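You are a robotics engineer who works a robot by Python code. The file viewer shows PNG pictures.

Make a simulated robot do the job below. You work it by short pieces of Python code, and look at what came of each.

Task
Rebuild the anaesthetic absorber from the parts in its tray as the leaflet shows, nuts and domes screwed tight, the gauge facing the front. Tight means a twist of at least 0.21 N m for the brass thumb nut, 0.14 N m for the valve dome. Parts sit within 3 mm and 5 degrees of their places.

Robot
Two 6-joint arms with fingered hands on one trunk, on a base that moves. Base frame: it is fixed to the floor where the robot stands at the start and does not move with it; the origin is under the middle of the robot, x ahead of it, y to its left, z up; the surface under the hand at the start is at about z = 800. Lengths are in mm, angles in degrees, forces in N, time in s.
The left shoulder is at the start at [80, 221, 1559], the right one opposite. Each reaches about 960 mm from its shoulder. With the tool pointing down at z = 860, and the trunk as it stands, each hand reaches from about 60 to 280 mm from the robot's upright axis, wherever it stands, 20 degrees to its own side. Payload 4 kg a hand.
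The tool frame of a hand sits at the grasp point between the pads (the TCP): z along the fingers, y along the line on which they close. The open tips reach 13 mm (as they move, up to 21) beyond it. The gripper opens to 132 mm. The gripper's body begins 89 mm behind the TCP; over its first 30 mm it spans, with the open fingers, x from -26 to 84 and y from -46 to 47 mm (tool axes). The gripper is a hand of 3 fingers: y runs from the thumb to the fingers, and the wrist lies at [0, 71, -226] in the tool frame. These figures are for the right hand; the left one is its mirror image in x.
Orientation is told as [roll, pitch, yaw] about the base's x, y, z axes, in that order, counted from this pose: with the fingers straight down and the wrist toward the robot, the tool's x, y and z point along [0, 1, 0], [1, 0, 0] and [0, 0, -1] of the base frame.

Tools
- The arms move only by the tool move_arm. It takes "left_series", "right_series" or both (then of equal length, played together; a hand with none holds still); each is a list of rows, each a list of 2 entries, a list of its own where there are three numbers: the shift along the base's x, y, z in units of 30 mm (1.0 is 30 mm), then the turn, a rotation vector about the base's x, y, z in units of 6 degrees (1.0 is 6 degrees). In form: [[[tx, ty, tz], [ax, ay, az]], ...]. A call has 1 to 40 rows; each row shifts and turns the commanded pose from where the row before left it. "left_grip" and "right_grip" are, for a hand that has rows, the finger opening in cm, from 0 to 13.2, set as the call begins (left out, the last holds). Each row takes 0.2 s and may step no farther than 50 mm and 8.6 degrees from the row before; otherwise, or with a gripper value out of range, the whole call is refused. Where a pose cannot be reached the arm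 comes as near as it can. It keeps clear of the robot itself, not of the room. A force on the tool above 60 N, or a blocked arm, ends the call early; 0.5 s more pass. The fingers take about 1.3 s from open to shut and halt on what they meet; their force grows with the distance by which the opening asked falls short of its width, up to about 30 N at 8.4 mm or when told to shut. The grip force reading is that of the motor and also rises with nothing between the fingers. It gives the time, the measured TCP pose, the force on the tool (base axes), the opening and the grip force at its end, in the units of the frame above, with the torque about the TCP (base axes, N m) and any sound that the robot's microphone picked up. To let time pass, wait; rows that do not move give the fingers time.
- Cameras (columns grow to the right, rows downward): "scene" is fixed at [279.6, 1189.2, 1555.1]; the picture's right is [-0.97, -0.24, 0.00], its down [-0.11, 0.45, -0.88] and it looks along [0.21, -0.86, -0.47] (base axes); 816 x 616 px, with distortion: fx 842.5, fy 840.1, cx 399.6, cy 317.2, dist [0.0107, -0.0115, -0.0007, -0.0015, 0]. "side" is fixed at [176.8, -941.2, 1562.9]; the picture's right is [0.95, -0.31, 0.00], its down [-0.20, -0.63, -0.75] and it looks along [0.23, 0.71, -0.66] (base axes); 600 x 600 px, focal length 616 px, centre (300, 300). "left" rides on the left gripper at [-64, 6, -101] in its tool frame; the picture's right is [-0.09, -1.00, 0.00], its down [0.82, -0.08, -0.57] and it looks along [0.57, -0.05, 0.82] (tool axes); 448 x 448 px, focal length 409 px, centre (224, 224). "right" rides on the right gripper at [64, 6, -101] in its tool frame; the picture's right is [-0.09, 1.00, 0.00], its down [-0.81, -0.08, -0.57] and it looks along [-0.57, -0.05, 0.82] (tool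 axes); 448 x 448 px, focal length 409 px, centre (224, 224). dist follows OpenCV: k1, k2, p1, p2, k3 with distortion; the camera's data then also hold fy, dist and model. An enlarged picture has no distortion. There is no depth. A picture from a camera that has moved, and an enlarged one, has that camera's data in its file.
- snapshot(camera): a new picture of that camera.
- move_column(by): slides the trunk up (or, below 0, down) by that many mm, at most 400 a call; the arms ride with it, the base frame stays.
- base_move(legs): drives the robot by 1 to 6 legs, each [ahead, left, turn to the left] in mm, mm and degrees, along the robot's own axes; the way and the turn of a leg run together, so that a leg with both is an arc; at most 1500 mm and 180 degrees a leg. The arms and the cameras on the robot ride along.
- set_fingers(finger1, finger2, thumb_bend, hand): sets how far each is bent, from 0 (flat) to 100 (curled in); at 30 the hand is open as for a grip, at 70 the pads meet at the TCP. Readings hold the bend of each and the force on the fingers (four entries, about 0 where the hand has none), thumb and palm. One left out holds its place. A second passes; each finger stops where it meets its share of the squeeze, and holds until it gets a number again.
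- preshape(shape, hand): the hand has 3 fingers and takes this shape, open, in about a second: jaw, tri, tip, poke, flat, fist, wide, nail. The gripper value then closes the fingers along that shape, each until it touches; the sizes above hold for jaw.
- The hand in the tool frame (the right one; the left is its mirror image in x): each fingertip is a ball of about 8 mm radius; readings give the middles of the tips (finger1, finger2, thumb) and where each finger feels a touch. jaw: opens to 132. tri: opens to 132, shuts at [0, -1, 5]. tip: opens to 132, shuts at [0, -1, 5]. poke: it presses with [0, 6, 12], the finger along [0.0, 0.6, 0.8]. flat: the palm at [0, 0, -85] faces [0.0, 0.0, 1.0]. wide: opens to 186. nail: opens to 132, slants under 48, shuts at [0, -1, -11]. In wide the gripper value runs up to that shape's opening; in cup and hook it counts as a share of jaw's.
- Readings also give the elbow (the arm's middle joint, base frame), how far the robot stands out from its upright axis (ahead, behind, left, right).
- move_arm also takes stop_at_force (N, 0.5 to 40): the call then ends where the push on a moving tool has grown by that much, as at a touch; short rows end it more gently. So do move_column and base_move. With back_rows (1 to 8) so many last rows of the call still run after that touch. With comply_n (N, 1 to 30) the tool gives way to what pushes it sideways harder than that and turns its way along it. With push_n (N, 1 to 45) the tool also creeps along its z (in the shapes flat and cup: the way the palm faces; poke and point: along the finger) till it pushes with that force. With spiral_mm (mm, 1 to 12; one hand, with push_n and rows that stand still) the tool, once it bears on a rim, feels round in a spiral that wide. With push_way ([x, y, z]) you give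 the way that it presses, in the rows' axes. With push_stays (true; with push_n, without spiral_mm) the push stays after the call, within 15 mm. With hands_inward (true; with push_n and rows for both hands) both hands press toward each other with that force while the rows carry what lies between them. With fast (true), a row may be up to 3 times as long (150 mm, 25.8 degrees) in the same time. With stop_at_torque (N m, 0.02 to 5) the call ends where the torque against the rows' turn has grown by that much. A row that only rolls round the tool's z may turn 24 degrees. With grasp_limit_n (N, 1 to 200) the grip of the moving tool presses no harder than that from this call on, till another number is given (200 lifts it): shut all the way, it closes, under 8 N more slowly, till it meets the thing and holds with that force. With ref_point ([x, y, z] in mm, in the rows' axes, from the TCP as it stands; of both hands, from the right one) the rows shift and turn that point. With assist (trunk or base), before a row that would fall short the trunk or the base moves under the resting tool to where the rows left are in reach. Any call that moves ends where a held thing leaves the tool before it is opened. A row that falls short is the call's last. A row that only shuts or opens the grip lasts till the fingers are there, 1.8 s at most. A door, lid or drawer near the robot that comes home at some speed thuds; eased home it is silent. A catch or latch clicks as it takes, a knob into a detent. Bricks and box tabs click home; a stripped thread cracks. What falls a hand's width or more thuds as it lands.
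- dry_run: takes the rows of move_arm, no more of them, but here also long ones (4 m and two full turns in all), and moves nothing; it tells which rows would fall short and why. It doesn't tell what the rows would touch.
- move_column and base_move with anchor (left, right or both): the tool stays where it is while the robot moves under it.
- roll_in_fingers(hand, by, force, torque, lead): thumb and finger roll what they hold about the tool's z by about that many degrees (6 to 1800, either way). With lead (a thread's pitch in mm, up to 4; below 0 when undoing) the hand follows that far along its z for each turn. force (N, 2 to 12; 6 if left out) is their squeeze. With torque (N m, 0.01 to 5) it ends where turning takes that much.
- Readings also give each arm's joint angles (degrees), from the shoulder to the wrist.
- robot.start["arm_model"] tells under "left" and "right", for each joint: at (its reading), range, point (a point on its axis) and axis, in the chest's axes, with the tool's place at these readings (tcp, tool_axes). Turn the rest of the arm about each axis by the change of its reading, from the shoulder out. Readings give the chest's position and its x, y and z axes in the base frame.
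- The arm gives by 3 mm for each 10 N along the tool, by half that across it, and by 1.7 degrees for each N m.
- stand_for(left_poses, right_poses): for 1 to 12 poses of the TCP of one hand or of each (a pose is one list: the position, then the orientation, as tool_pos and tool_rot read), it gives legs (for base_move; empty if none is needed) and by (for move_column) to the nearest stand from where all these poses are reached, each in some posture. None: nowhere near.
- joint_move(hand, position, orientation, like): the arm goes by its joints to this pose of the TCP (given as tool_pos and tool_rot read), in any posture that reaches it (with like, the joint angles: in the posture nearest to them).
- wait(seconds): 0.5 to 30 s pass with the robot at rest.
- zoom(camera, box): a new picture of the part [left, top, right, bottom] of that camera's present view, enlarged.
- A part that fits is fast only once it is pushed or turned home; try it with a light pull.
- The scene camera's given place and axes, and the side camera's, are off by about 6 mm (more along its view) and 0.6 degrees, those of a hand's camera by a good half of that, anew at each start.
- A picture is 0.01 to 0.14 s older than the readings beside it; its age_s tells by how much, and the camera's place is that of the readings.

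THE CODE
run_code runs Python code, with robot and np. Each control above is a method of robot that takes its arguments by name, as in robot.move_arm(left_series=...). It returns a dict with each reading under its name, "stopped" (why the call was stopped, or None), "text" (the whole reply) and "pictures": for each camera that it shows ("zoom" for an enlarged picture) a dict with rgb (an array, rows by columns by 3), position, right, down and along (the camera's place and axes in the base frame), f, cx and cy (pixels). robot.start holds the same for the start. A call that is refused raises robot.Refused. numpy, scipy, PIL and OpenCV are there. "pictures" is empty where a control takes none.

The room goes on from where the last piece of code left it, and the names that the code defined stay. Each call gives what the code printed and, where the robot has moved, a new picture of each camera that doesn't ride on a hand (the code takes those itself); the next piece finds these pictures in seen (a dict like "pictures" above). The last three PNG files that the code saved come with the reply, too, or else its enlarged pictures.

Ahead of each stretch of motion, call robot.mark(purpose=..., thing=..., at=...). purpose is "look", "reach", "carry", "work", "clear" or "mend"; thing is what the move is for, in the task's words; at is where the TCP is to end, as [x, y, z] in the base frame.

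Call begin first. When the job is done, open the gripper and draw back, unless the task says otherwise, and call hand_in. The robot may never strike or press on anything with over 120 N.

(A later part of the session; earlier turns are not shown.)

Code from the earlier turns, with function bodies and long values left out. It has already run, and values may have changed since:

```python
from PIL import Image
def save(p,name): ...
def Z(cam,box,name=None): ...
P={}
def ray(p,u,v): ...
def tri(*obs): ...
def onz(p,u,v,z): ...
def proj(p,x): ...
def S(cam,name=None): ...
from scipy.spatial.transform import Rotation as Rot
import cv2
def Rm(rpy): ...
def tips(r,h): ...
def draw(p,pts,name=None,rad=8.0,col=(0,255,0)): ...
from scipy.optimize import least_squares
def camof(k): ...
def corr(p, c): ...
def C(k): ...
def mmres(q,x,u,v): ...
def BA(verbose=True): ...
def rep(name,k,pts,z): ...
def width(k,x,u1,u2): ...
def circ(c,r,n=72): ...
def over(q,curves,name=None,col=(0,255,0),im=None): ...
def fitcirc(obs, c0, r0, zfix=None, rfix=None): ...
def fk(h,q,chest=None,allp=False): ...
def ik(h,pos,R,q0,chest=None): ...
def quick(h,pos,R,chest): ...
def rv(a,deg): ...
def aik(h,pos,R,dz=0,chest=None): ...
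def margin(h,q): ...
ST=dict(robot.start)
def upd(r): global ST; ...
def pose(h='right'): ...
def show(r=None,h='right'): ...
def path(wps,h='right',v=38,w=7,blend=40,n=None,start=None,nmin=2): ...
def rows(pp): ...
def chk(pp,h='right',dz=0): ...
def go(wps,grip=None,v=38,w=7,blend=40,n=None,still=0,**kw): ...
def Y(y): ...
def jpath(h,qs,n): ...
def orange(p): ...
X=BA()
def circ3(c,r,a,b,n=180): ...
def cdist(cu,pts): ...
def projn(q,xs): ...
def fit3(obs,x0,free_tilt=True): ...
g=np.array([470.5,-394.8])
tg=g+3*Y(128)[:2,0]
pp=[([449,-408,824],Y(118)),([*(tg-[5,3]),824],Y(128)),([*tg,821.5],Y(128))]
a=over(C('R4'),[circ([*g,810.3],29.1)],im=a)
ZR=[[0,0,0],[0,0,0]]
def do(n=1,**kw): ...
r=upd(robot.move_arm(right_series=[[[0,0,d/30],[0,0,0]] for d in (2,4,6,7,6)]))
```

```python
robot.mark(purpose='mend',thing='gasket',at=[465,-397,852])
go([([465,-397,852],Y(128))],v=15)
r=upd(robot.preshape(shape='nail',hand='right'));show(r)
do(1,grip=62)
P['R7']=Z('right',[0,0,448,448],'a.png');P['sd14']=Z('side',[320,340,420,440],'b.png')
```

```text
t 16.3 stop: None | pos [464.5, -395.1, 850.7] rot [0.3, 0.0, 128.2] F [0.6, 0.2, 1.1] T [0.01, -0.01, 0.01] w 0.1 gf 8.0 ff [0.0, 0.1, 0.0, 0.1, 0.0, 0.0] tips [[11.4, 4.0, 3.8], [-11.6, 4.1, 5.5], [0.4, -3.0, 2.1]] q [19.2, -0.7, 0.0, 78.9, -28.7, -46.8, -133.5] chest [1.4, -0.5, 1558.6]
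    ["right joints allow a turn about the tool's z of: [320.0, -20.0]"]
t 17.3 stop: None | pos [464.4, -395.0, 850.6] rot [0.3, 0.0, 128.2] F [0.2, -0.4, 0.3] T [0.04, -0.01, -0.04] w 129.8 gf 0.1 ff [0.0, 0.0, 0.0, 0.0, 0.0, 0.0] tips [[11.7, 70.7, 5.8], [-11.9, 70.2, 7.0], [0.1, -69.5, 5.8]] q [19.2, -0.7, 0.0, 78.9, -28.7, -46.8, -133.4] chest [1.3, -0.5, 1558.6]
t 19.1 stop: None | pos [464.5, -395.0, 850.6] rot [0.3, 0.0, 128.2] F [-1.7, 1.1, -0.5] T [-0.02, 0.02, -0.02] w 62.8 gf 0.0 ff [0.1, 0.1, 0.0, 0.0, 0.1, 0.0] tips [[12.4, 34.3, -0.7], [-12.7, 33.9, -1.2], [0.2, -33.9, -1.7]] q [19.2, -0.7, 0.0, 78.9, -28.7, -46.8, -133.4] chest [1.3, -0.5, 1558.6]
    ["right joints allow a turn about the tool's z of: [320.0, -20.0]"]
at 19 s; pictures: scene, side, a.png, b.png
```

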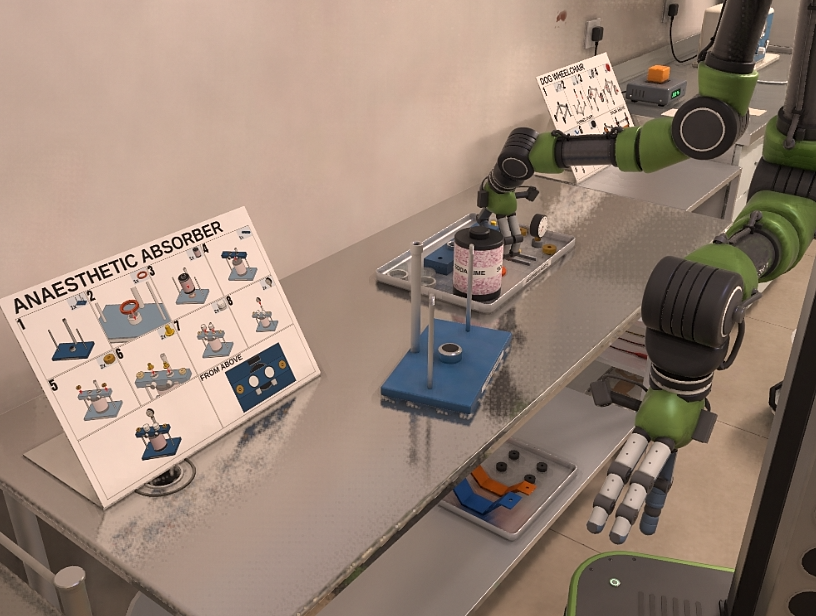

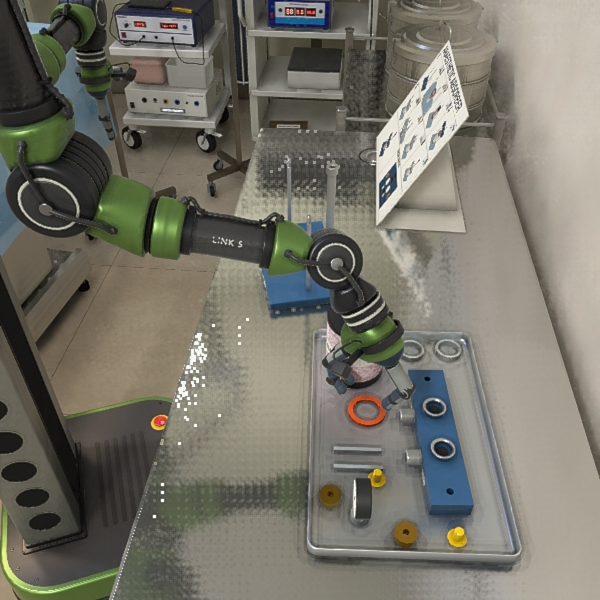

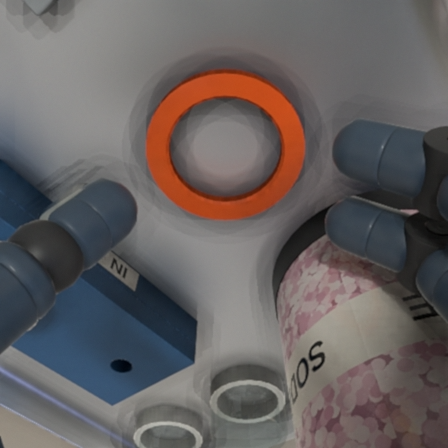

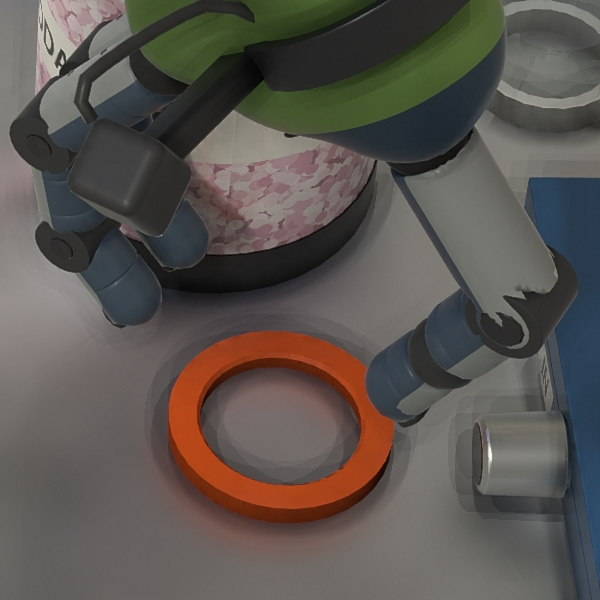

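```python
P['sc8']=Z('scene',[490,210,550,270]);P['sd15']=Z('side',[372,375,422,425])
T7=tips(ST,'right')
draw(C('sc8'),T7,'a.png');draw(C('sd15'),T7,'b.png')
P['Lx']=S('left','c.png')
```

```text
at 19 s; pictures: a.png, b.png, c.png
```

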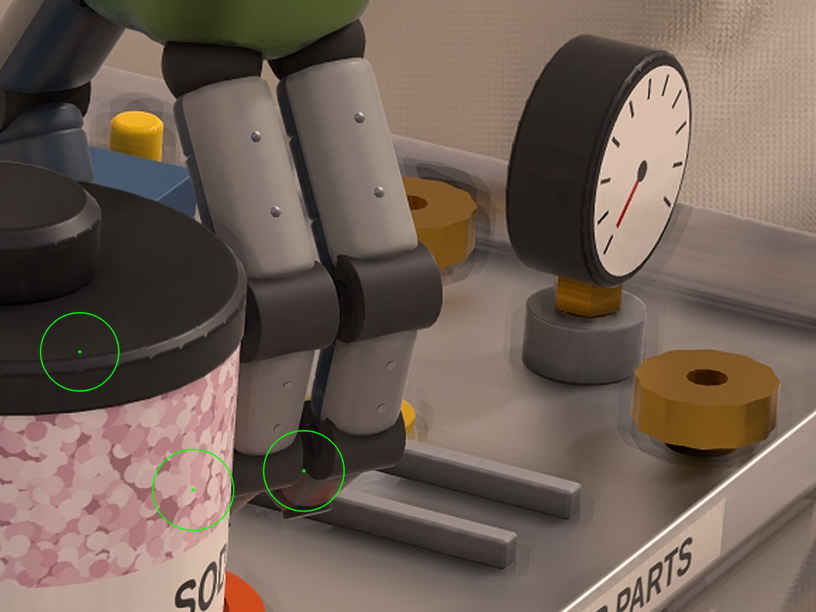

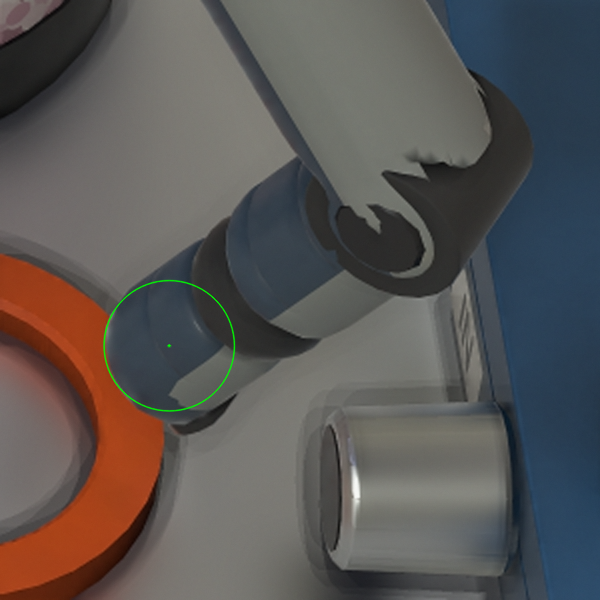

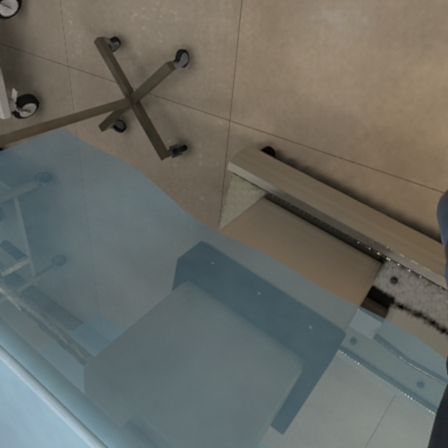

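```python
def gasket_fit(k,z):
    m=orange(P[k]).astype(np.uint8)
    cs,hh=cv2.findContours(m,cv2.RETR_CCOMP,cv2.CHAIN_APPROX_NONE);cs=sorted(cs,key=len)[::-1][:2]
    o=cs[0][:,0]+.5;o=o[o[:,1]>o[:,1].mean()]
    return fitcirc([(C(k),o[::10])],[468,-395,z],29,zfix=z)
P['R7z']=Z('right',[125,45,325,245])
g,e=gasket_fit('R7z',810.1);print(g,e)
p,R=pose();print('in tool',R.T@(g[:3]-p),'canister in tool',R.T@(np.array([487,-297.8,900])-p))
tg=g[:2]+2.5*R[:2,0]
robot.mark(purpose='mend',thing='gasket',at=[*tg,814])
go([([*tg,835],None),([*tg,821],None)],grip=68,v=12,blend=10,stop_at_force=4)
P['R8']=Z('right',[0,0,448,448],'a.png');P['sd16']=Z('side',[320,355,420,455],'b.png')
```

```text
[ 469.68 -393.58  810.1    29.11] 0.06389490836609105
in tool [-5.16 -2.09 40.47] canister in tool [-77.53  62.47 -49.81]
t 21.0 stop: None | pos [469.0, -395.9, 821.5] rot [0.0, 0.0, 128.0] F [0.3, -0.5, -0.8] T [-0.01, 0.01, -0.02] w 68.1 gf 0.1 ff [0.1, 0.1, 0.1, 0.0, 0.1, 0.0] tips [[11.5, 41.6, 3.3], [-11.4, 42.3, 2.8], [0.4, -43.1, 2.0]] q [19.2, 1.5, 0.0, 71.2, -31.4, -41.8, -129.3] chest [1.4, -0.6, 1558.6]
    ["right joints allow a turn about the tool's z of: [320.0, -20.0]"]
at 21 s; pictures: scene, side, a.png, b.png
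```

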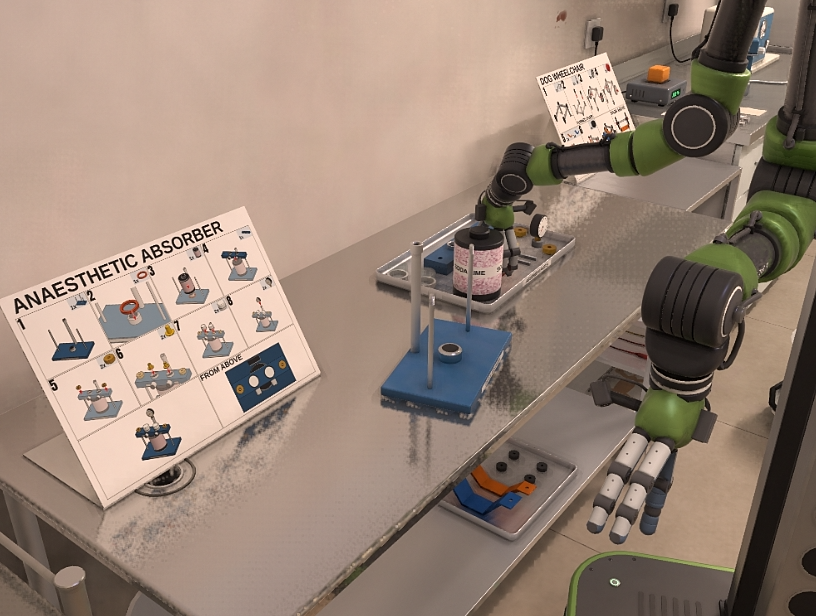

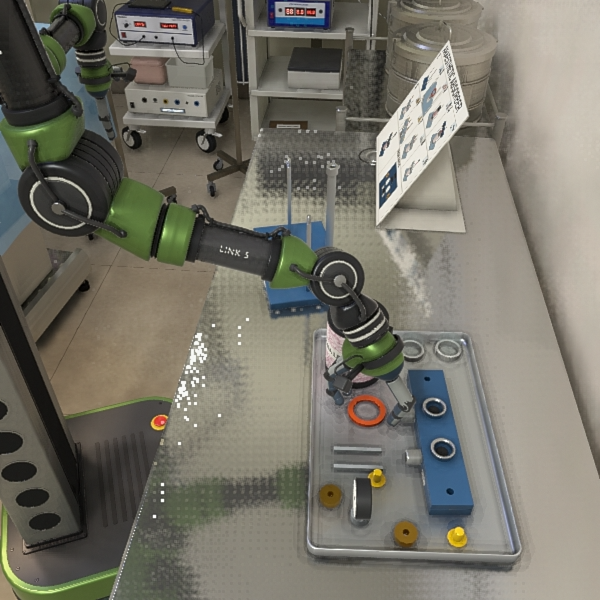

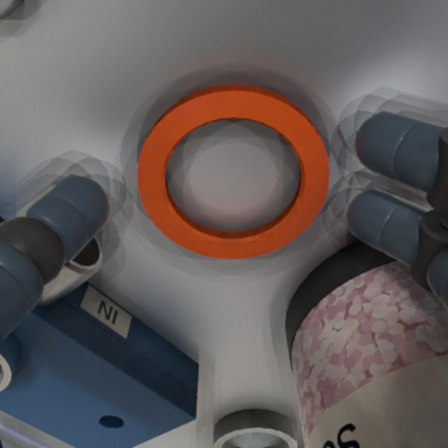

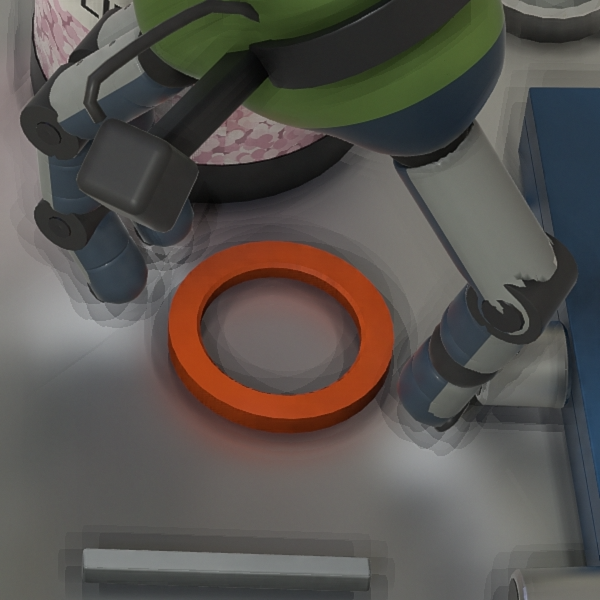

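```python
do(1,grip=60)
P['R9']=Z('right',[0,0,448,448],'a.png');P['sd17']=Z('side',[335,375,405,445],'b.png')
```

```text
t 22.2 stop: None | pos [468.8, -395.9, 821.4] rot [0.0, 0.0, 128.1] F [0.1, 0.1, -1.2] T [-0.01, -0.01, 0.0] w 61.8 gf 0.1 ff [0.0, 0.0, 0.0, 0.0, 0.0, 0.0] tips [[12.2, 36.7, -1.4], [-11.9, 36.6, -1.5], [-0.6, -35.7, -3.1]] q [19.2, 1.5, 0.0, 71.3, -31.4, -41.8, -129.3] chest [1.4, -0.5, 1558.6]
    ["right joints allow a turn about the tool's z of: [320.0, -20.0]"]
at 22 s; pictures: scene, side, a.png, b.png
```

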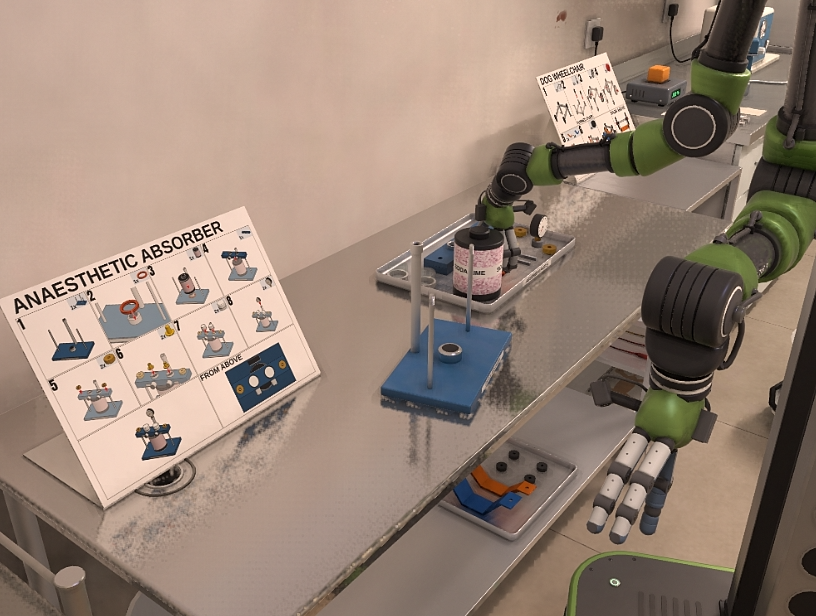

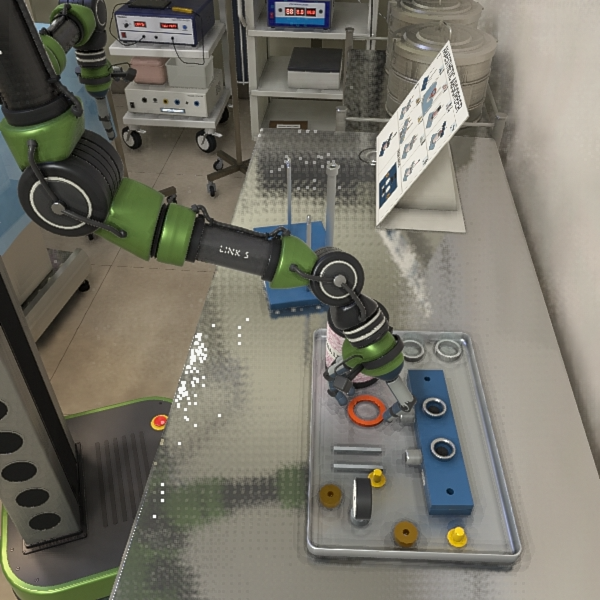

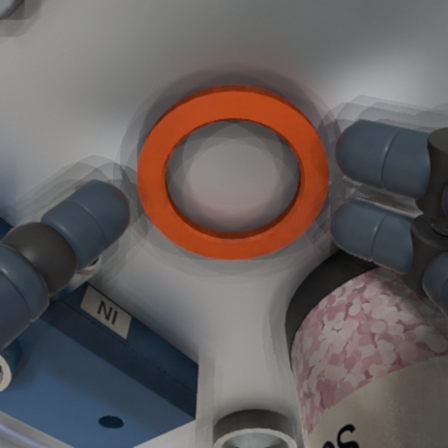

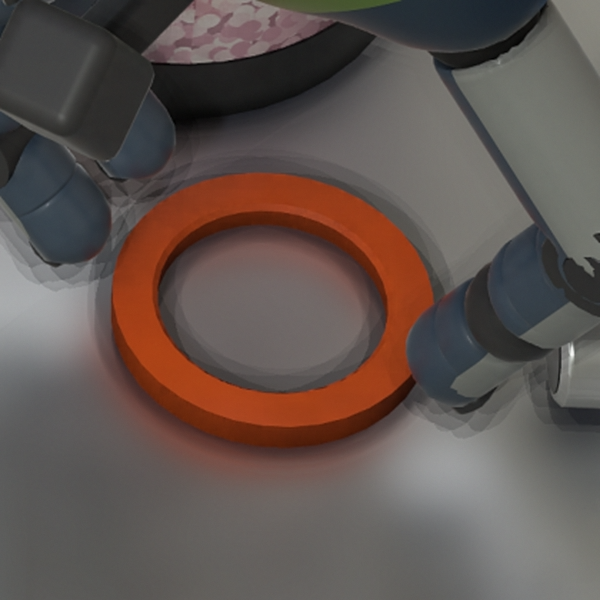

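```python
go([([468.6,-395.2,817.5],None)],grip=54,n=3,still=1,stop_at_force=3)
do(6,push_n=3)
P['R10']=Z('right',[60,20,400,360],'a.png');P['sd18']=Z('side',[335,375,405,445],'b.png')
```

```text
t 23.2 stop: None | pos [467.1, -395.7, 816.9] rot [0.1, 0.0, 128.1] F [0.7, -0.2, 0.5] T [0.02, 0.03, -0.01] w 54.8 gf 0.0 ff [0.0, 0.1, 0.0, 0.0, 0.0, 0.1] tips [[12.5, 34.9, -6.2], [-11.5, 34.1, -5.4], [-0.5, -36.0, -6.6]] q [19.1, 1.6, 0.0, 70.4, -31.9, -41.1, -128.7] chest [1.4, -0.6, 1558.6]
    ["right joints allow a turn about the tool's z of: [320.0, -20.0]"]
t 24.8 stop: None | pos [467.1, -395.7, 810.6] rot [0.1, 0.0, 128.0] F [0.3, -0.1, 0.0] T [0.03, 0.0, -0.01] w 54.1 gf 0.0 ff [0.0, 0.1, 0.0, 0.1, 0.1, 0.0] tips [[12.5, 34.9, -6.2], [-11.5, 35.4, -5.7], [-0.3, -36.2, -8.2]] q [19.1, 2.1, 0.0, 68.6, -32.7, -40.1, -127.6] chest [1.4, -0.6, 1558.6]
    ["right joints allow a turn about the tool's z of: [320.0, -20.0]"]
at 25 s; pictures: scene, side, a.png, b.png
```

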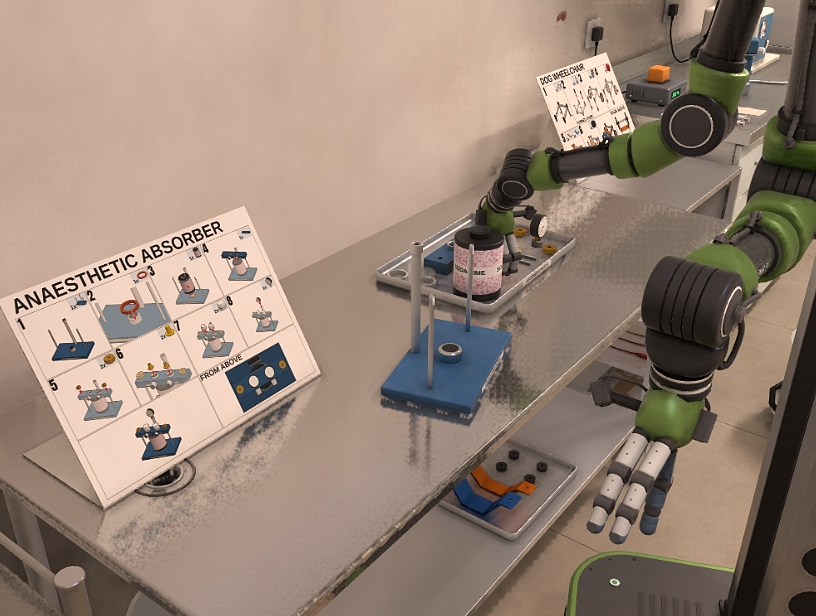

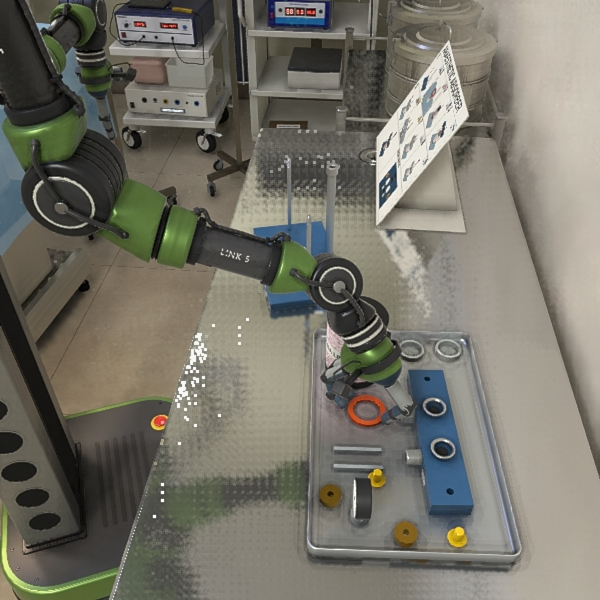

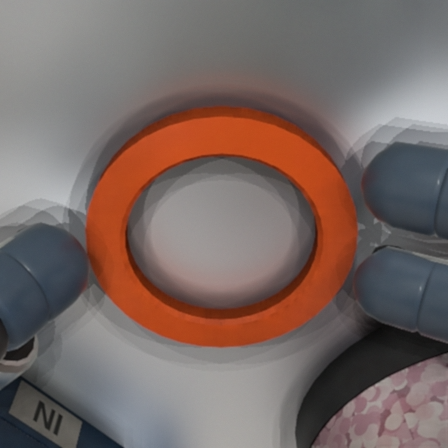

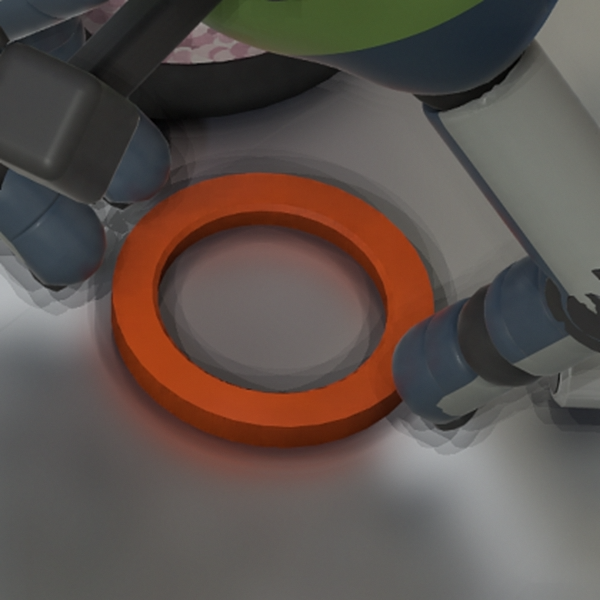

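```python
P['sc9']=Z('scene',[455,190,545,280],'a.png');P['sd19']=Z('side',[315,290,425,400],'b.png')
```

```text
at 25 s; pictures: a.png, b.png
```

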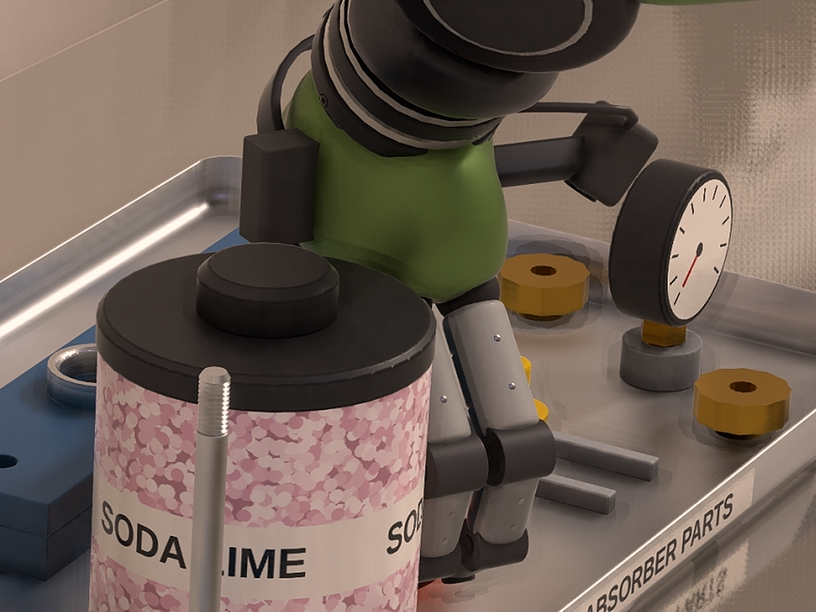

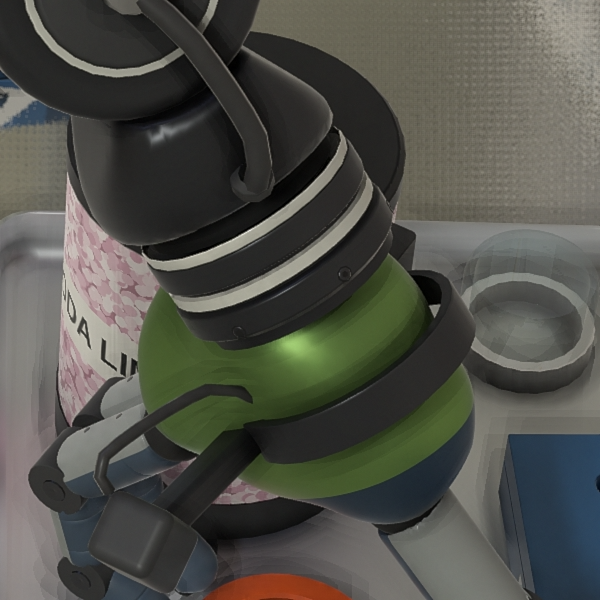

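```python
do(6,push_n=4)
do(3,grip=0,grasp_limit_n=8,push_n=4)
P['R11']=Z('right',[60,20,400,360],'a.png');P['sd20']=Z('side',[335,375,405,445],'b.png')
```

```text
t 26.2 stop: None | pos [467.9, -394.9, 806.9] rot [-0.2, 0.3, 128.3] F [0.1, 0.1, 4.7] T [-0.04, 0.0, -0.02] w 54.2 gf 0.1 ff [1.4, 0.8, 0.1, 0.0, 2.2, 0.0] tips [[12.2, 34.7, -7.1], [-11.4, 35.7, -7.4], [-0.3, -36.2, -8.2]] q [19.1, 2.7, 0.0, 67.0, -33.5, -39.1, -126.6] chest [0.9, 1.0, 1558.6]
    ["right joints allow a turn about the tool's z of: [140.0, -20.0]"]
t 27.2 stop: None | pos [467.7, -395.4, 802.4] rot [-0.2, 0.2, 128.3] F [0.3, 0.3, 2.8] T [-0.03, -0.01, 0.0] w 46.6 gf 5.2 ff [1.8, 2.1, 0.0, 0.1, 3.4, 0.0] tips [[12.0, 30.2, -10.6], [-12.1, 32.4, -9.6], [-0.4, -32.0, -11.9]] q [19.0, 2.7, 0.0, 66.5, -33.8, -38.9, -126.2] chest [2.1, -0.0, 1559.3]
    ["right joints allow a turn about the tool's z of: [130.0, -20.0]"]
at 27 s; pictures: scene, side, a.png, b.png
```

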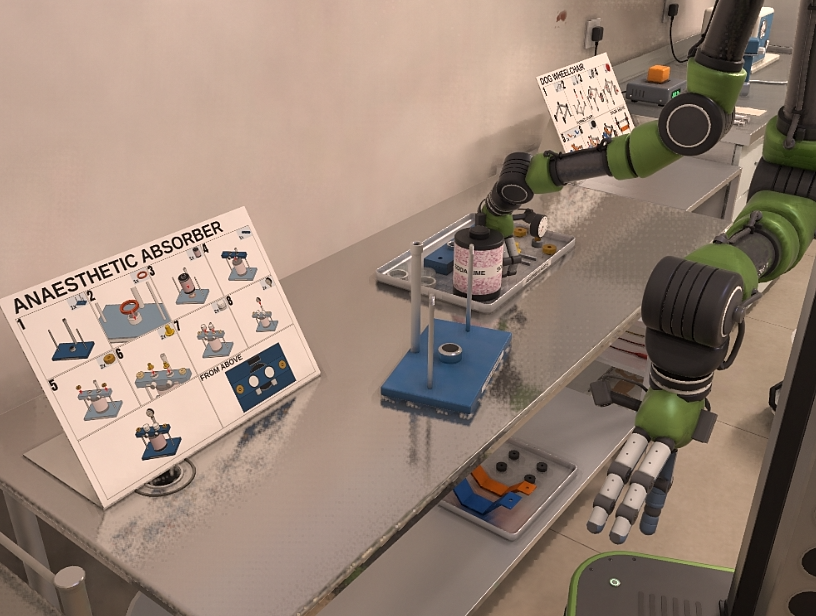

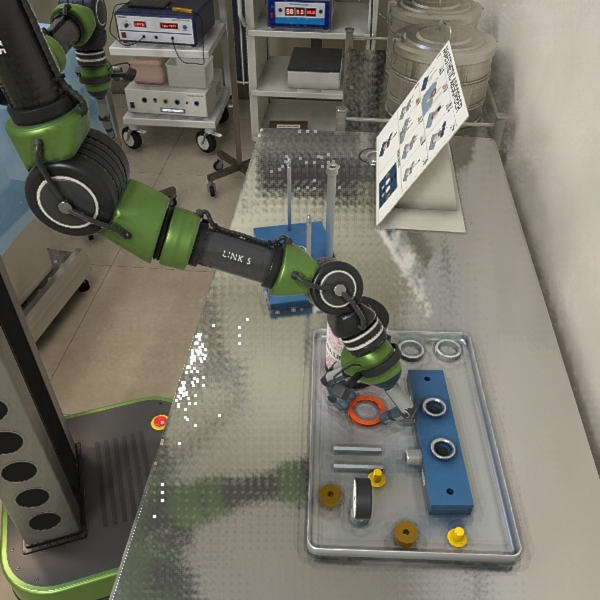

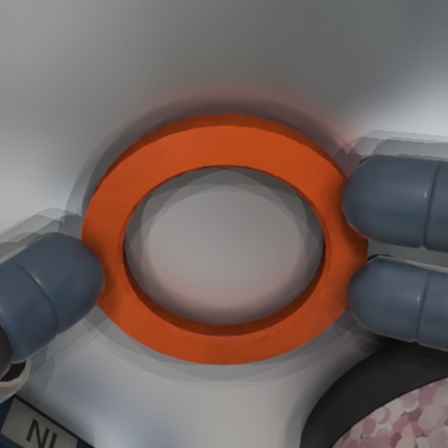

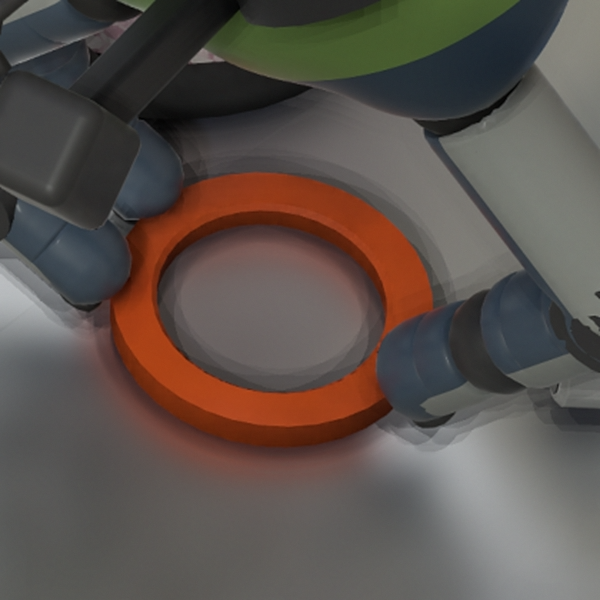

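```python
do(4,grip=0,grasp_limit_n=16,push_n=3)
P['R12']=Z('right',[60,20,400,360],'a.png');P['sd21']=Z('side',[335,375,405,445],'b.png')
```

```text
t 28.4 stop: None | pos [467.5, -395.5, 802.8] rot [-0.2, 0.3, 128.3] F [-0.2, 0.9, 4.0] T [-0.07, -0.08, 0.0] w 45.6 gf 4.7 ff [1.6, 2.1, 0.0, 0.1, 4.9, 0.0] tips [[12.0, 30.2, -10.6], [-12.6, 31.9, -11.2], [-0.3, -30.2, -13.3]] q [19.0, 2.7, 0.0, 66.6, -33.9, -38.8, -126.1] chest [1.8, 0.5, 1559.3]
    ["right joints allow a turn about the tool's z of: [130.0, -20.0]"]
at 28 s; pictures: scene, side, a.png, b.png
```

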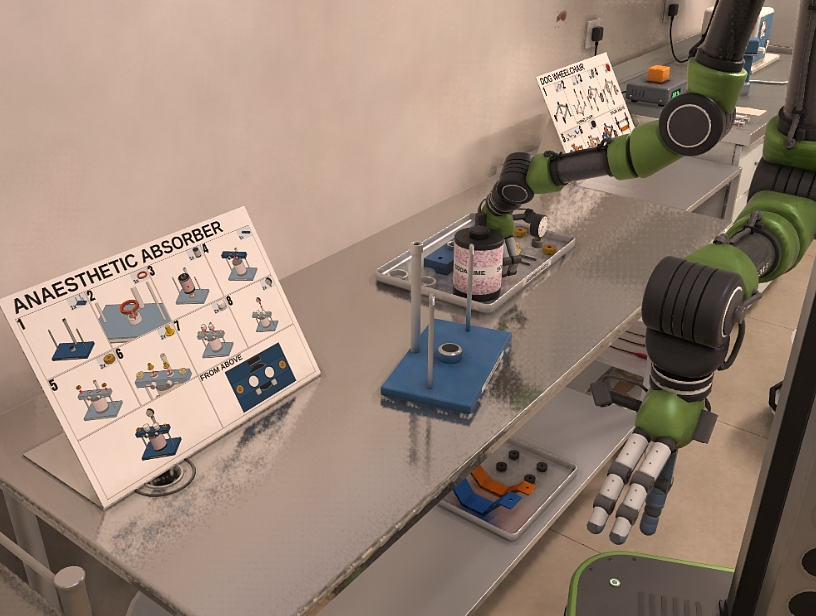

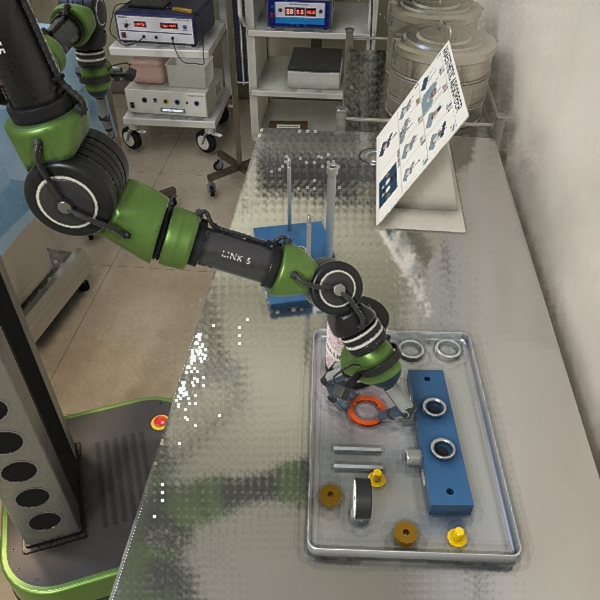

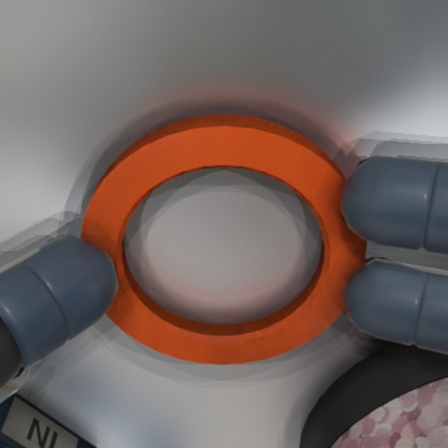

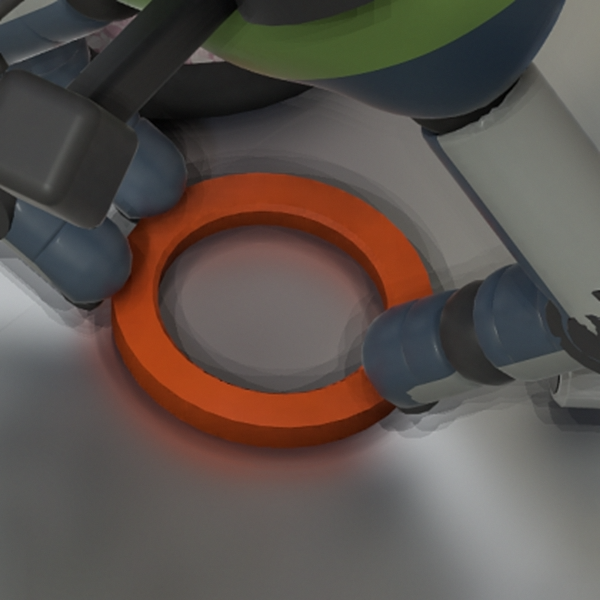

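```python
robot.mark(purpose='carry',thing='gasket',at=[467.5,-395.5,822])
r=upd(robot.move_arm(right_series=[[[0,0,d/30],[0,0,0]] for d in (2,4,6,7)]));show(r)
P['R13']=Z('right',[60,20,400,360],'a.png');P['sd22']=Z('side',[335,365,405,435],'b.png')
```

```text
t 29.7 stop: None | pos [468.0, -395.1, 822.9] rot [-0.2, 0.2, 128.1] F [0.0, 0.6, -0.9] T [-0.03, 0.02, 0.01] w 43.8 gf 12.9 ff [4.1, 4.7, 0.0, 0.0, 8.7, 0.0] tips [[11.0, 28.5, -10.1], [-12.0, 31.3, -11.4], [-0.3, -30.2, -13.3]] q [19.1, 1.4, 0.0, 71.4, -31.5, -41.8, -129.2] chest [2.2, -0.0, 1559.3]
    ["right joints allow a turn about the tool's z of: [320.0, -20.0]"]
at 30 s; pictures: scene, side, a.png, b.png
```

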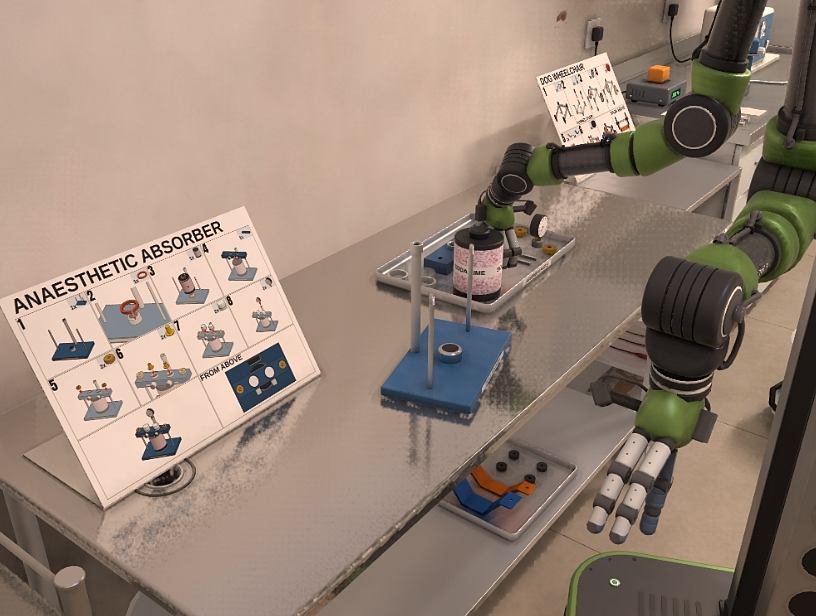

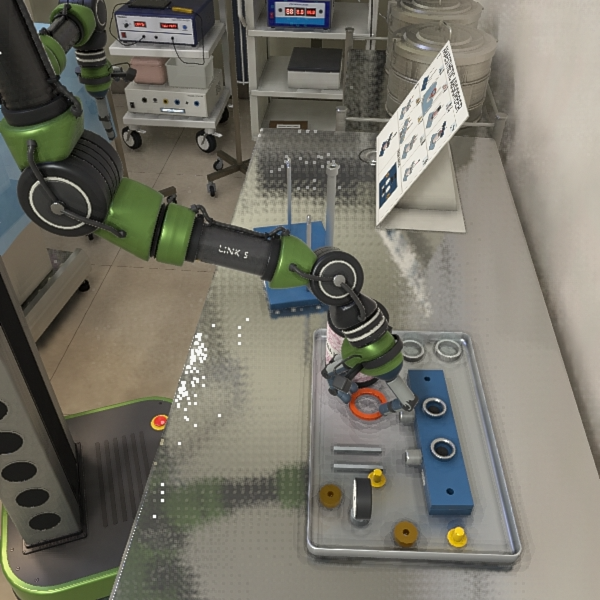

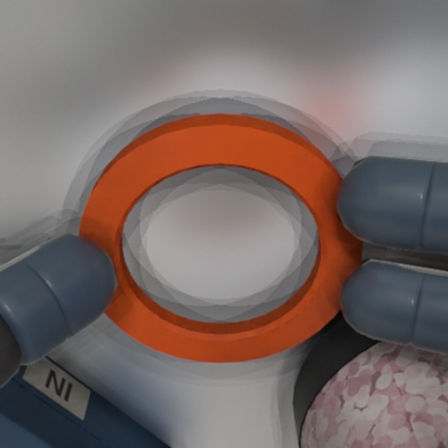

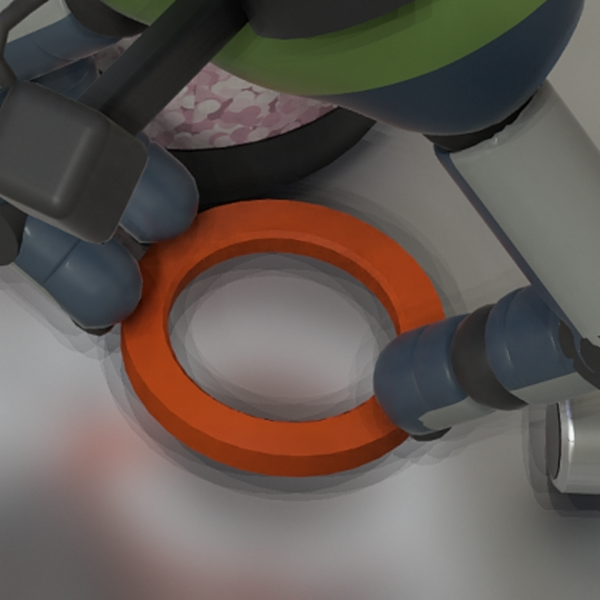

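```python
P['R13z']=Z('right',[105,70,355,320])
def ring_in_tool(k):
    m=orange(P[k]).astype(np.uint8)
    cs,hh=cv2.findContours(m,cv2.RETR_CCOMP,cv2.CHAIN_APPROX_NONE);cs=sorted(cs,key=len)[::-1][:2]
    o=cs[0][:,0]+.5;i_=cs[1][:,0]+.5;c=o.mean(0)
    ang=lambda a:np.degrees(np.arctan2(a[:,1]-c[1],a[:,0]-c[0]))
    lo=o[(ang(o)>35)&(ang(o)<140)][::6];up=o[(ang(o)<-35)&(ang(o)>-150)][::6]
    iu=i_[(ang(i_)<-25)&(ang(i_)>-155)][::6];il=i_[(ang(i_)>25)&(ang(i_)<155)][::6]
    q=C(k);p,R=pose()
    def f(x):
        n=Rot.from_rotvec([x[3],x[4],0],degrees=True).apply([0,0,6.])
        return np.r_[cdist(projn(q,circ3(x[:3],29.1,x[3],x[4])),lo),cdist(projn(q,circ3(x[:3]-n,29.1,x[3],x[4])),up),cdist(projn(q,circ3(x[:3],20.7,x[3],x[4])),iu),cdist(projn(q,circ3(x[:3]-n,20.6,x[3],x[4])),il),x[3:]*.3]
    s=least_squares(f,np.r_[p+[0,0,7],.01,.01]);return s.x,R.T@(s.x[:3]-p),np.sqrt(np.mean(s.fun**2))
gx,gt,e=ring_in_tool('R13z');print(gx,gt,e)
SP=X['spigot'].copy();Rp=Y(122)
tg=SP[:2]-(Rp@gt)[:2]
pp=[([462,-400,900],Y(128)),([455,-370,1000],Y(126)),([465,-160,1030],Y(122)),([*(tg-[3,10]),1015],Rp),([*tg,930],Rp),([*tg,856],Rp)]
chk(path(pp,v=36,blend=70));print(path(pp,v=36,blend=70)[0].round())
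robot.mark(purpose='carry',thing='gasket',at=[*tg,856])
r=go(pp,v=36,blend=70)
P['R14']=Z('right',[80,20,380,320],'a.png');P['sc10']=Z('scene',[400,290,510,380],'b.png');P['sd23']=Z('side',[255,205,340,290],'c.png')
```

```text
[ 470.97 -394.09  825.29    3.14   -4.05] [-2.97 -1.05 -2.38] 4.031322595013328
n 21 margins [42, 40, 37, 33, 32, 32, 34, 37, 34, 30, 26, 22, 18, 16, 14, 13, 15, 19, 24, 29, 32, 33] max joint step 8.0 end q [-36.7   15.4    0.    59.11 -40.28 -81.2  -76.49]
[[ 468. -395.  823.]
 [ 467. -396.  834.]
 [ 465. -397.  860.]
 [ 462. -397.  895.]
 [ 460. -391.  929.]
 [ 458. -380.  963.]
 [ 457. -357.  990.]
 [ 457. -325. 1005.]
 [ 459. -290. 1011.]
 [ 460. -255. 1016.]
 [ 462. -220. 1021.]
 [ 464. -185. 1025.]
 [ 467. -150. 1026.]
 [ 470. -115. 1025.]
 [ 473.  -80. 1022.]
 [ 476.  -46. 1013.]
 [ 480.  -18.  992.]
 [ 481.  -10.  958.]
 [ 482.   -7.  923.]
 [ 482.   -6.  887.]
 [ 482.   -6.  864.]
 [ 482.   -6.  856.]]
t 34.5 stop: None | pos [480.5, -6.0, 854.7] rot [0.2, -0.1, 121.8] F [0.1, -0.2, -0.8] T [0.02, 0.01, 0.04] w 43.2 gf 16.2 ff [6.1, 7.0, 0.0, 0.1, 12.8, 0.0] tips [[11.0, 28.5, -10.1], [-11.7, 31.0, -10.6], [0.5, -29.5, -13.1]] q [-37.0, 15.2, 0.0, 59.6, -40.1, -81.7, -76.3] chest [2.3, 0.6, 1558.0]
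    ["right joints allow a turn about the tool's z of: [270.0, -80.0]"]
at 34 s; pictures: scene, side, a.png, b.png, c.png
```

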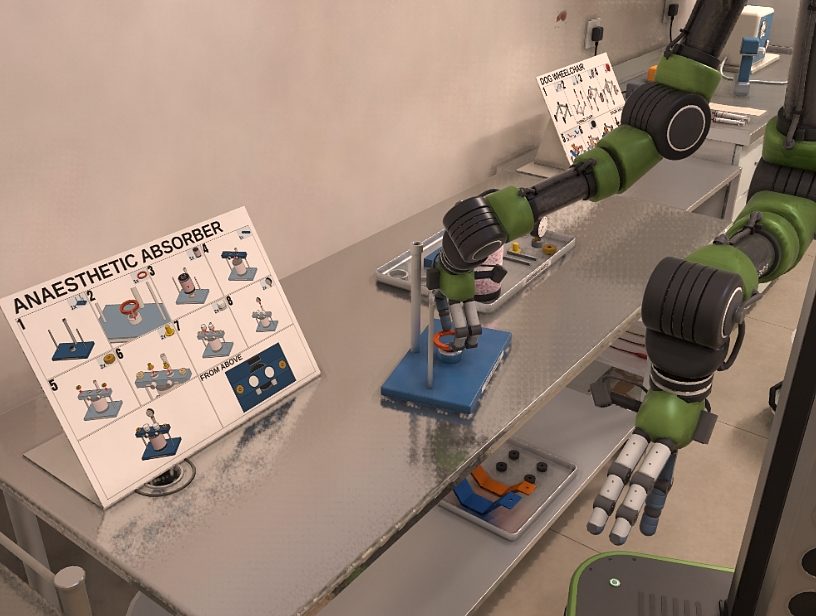

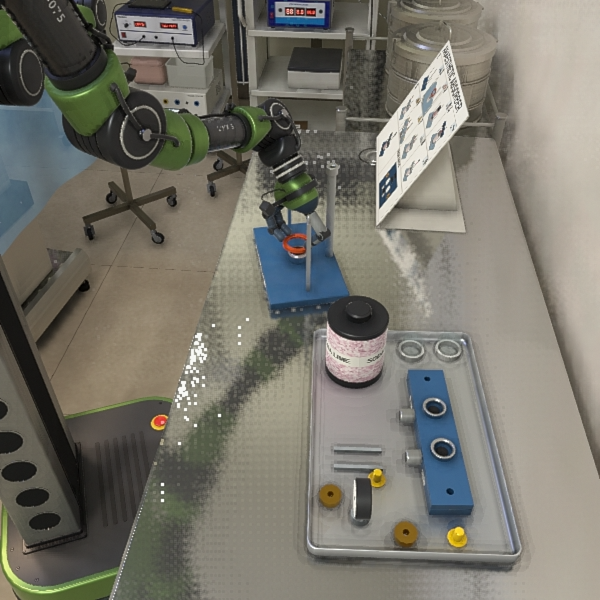

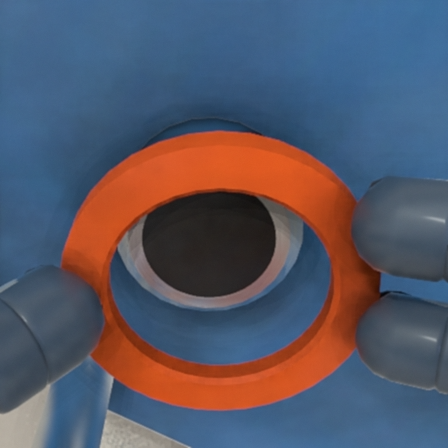

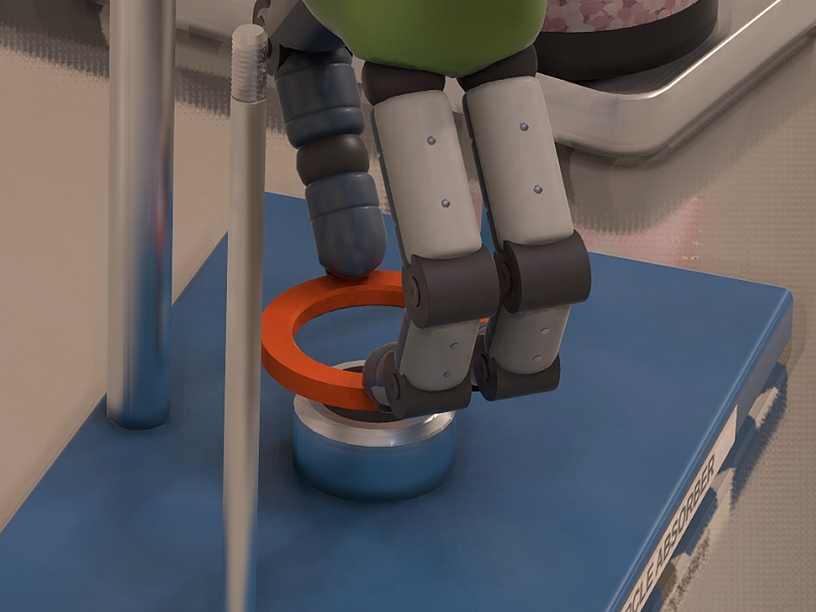

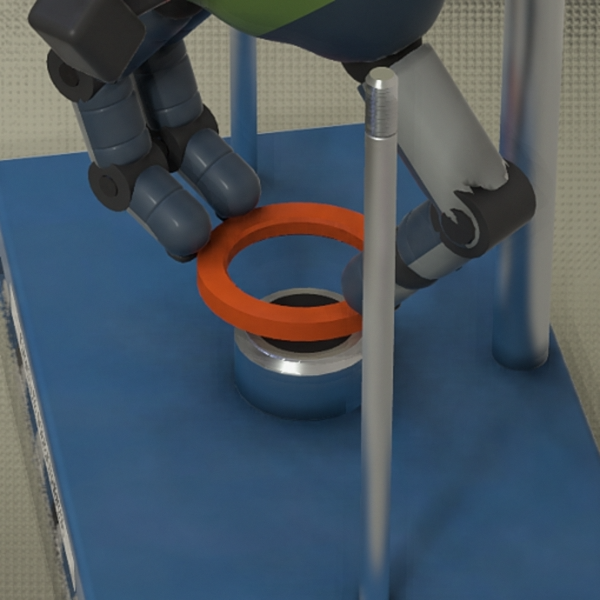

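```python
x,e=fit3([(C('sc10'),29.1,[(262,325),(300,281),(345,270),(385,271),(280,362),(330,383),(360,387)]),(C('sd23'),29.1,[(197,258),(290,202),(345,209),(215,296),(260,317),(310,322),(350,315)])],[485,-6,860]);print(x,e)
x2,e=fit3([(C('sc10'),29.1,[(262,325),(300,281),(345,270),(385,271),(280,362),(330,383),(360,387)]),(C('sd23'),29.1,[(197,258),(290,202),(345,209),(215,296),(260,317),(310,322),(350,315)])],[485,-6,860],False);print(x2,e)
cur=[circ3(x[:3],29.1,x[3],x[4]),circ3(x[:3],20.8,x[3],x[4]),circ(SP,17),circ(SP-[0,0,3],20),circ([*SP[:2],820.2],20)]
over(C('sc10'),cur,'b.png');over(C('sd23'),cur,'c.png');a=over(C('R14'),cur);Image.fromarray(a).resize((896,896),Image.LANCZOS).save('a.png')
print(SP)
```

```text
[484.53  -3.98 859.24  -0.74   1.18] 0.28217430540560307
[484.66  -3.73 859.16  -0.01   0.  ] 0.4087722051807445
[485.27  -5.79 839.81]
at 34 s; pictures: b.png, c.png, a.png
```

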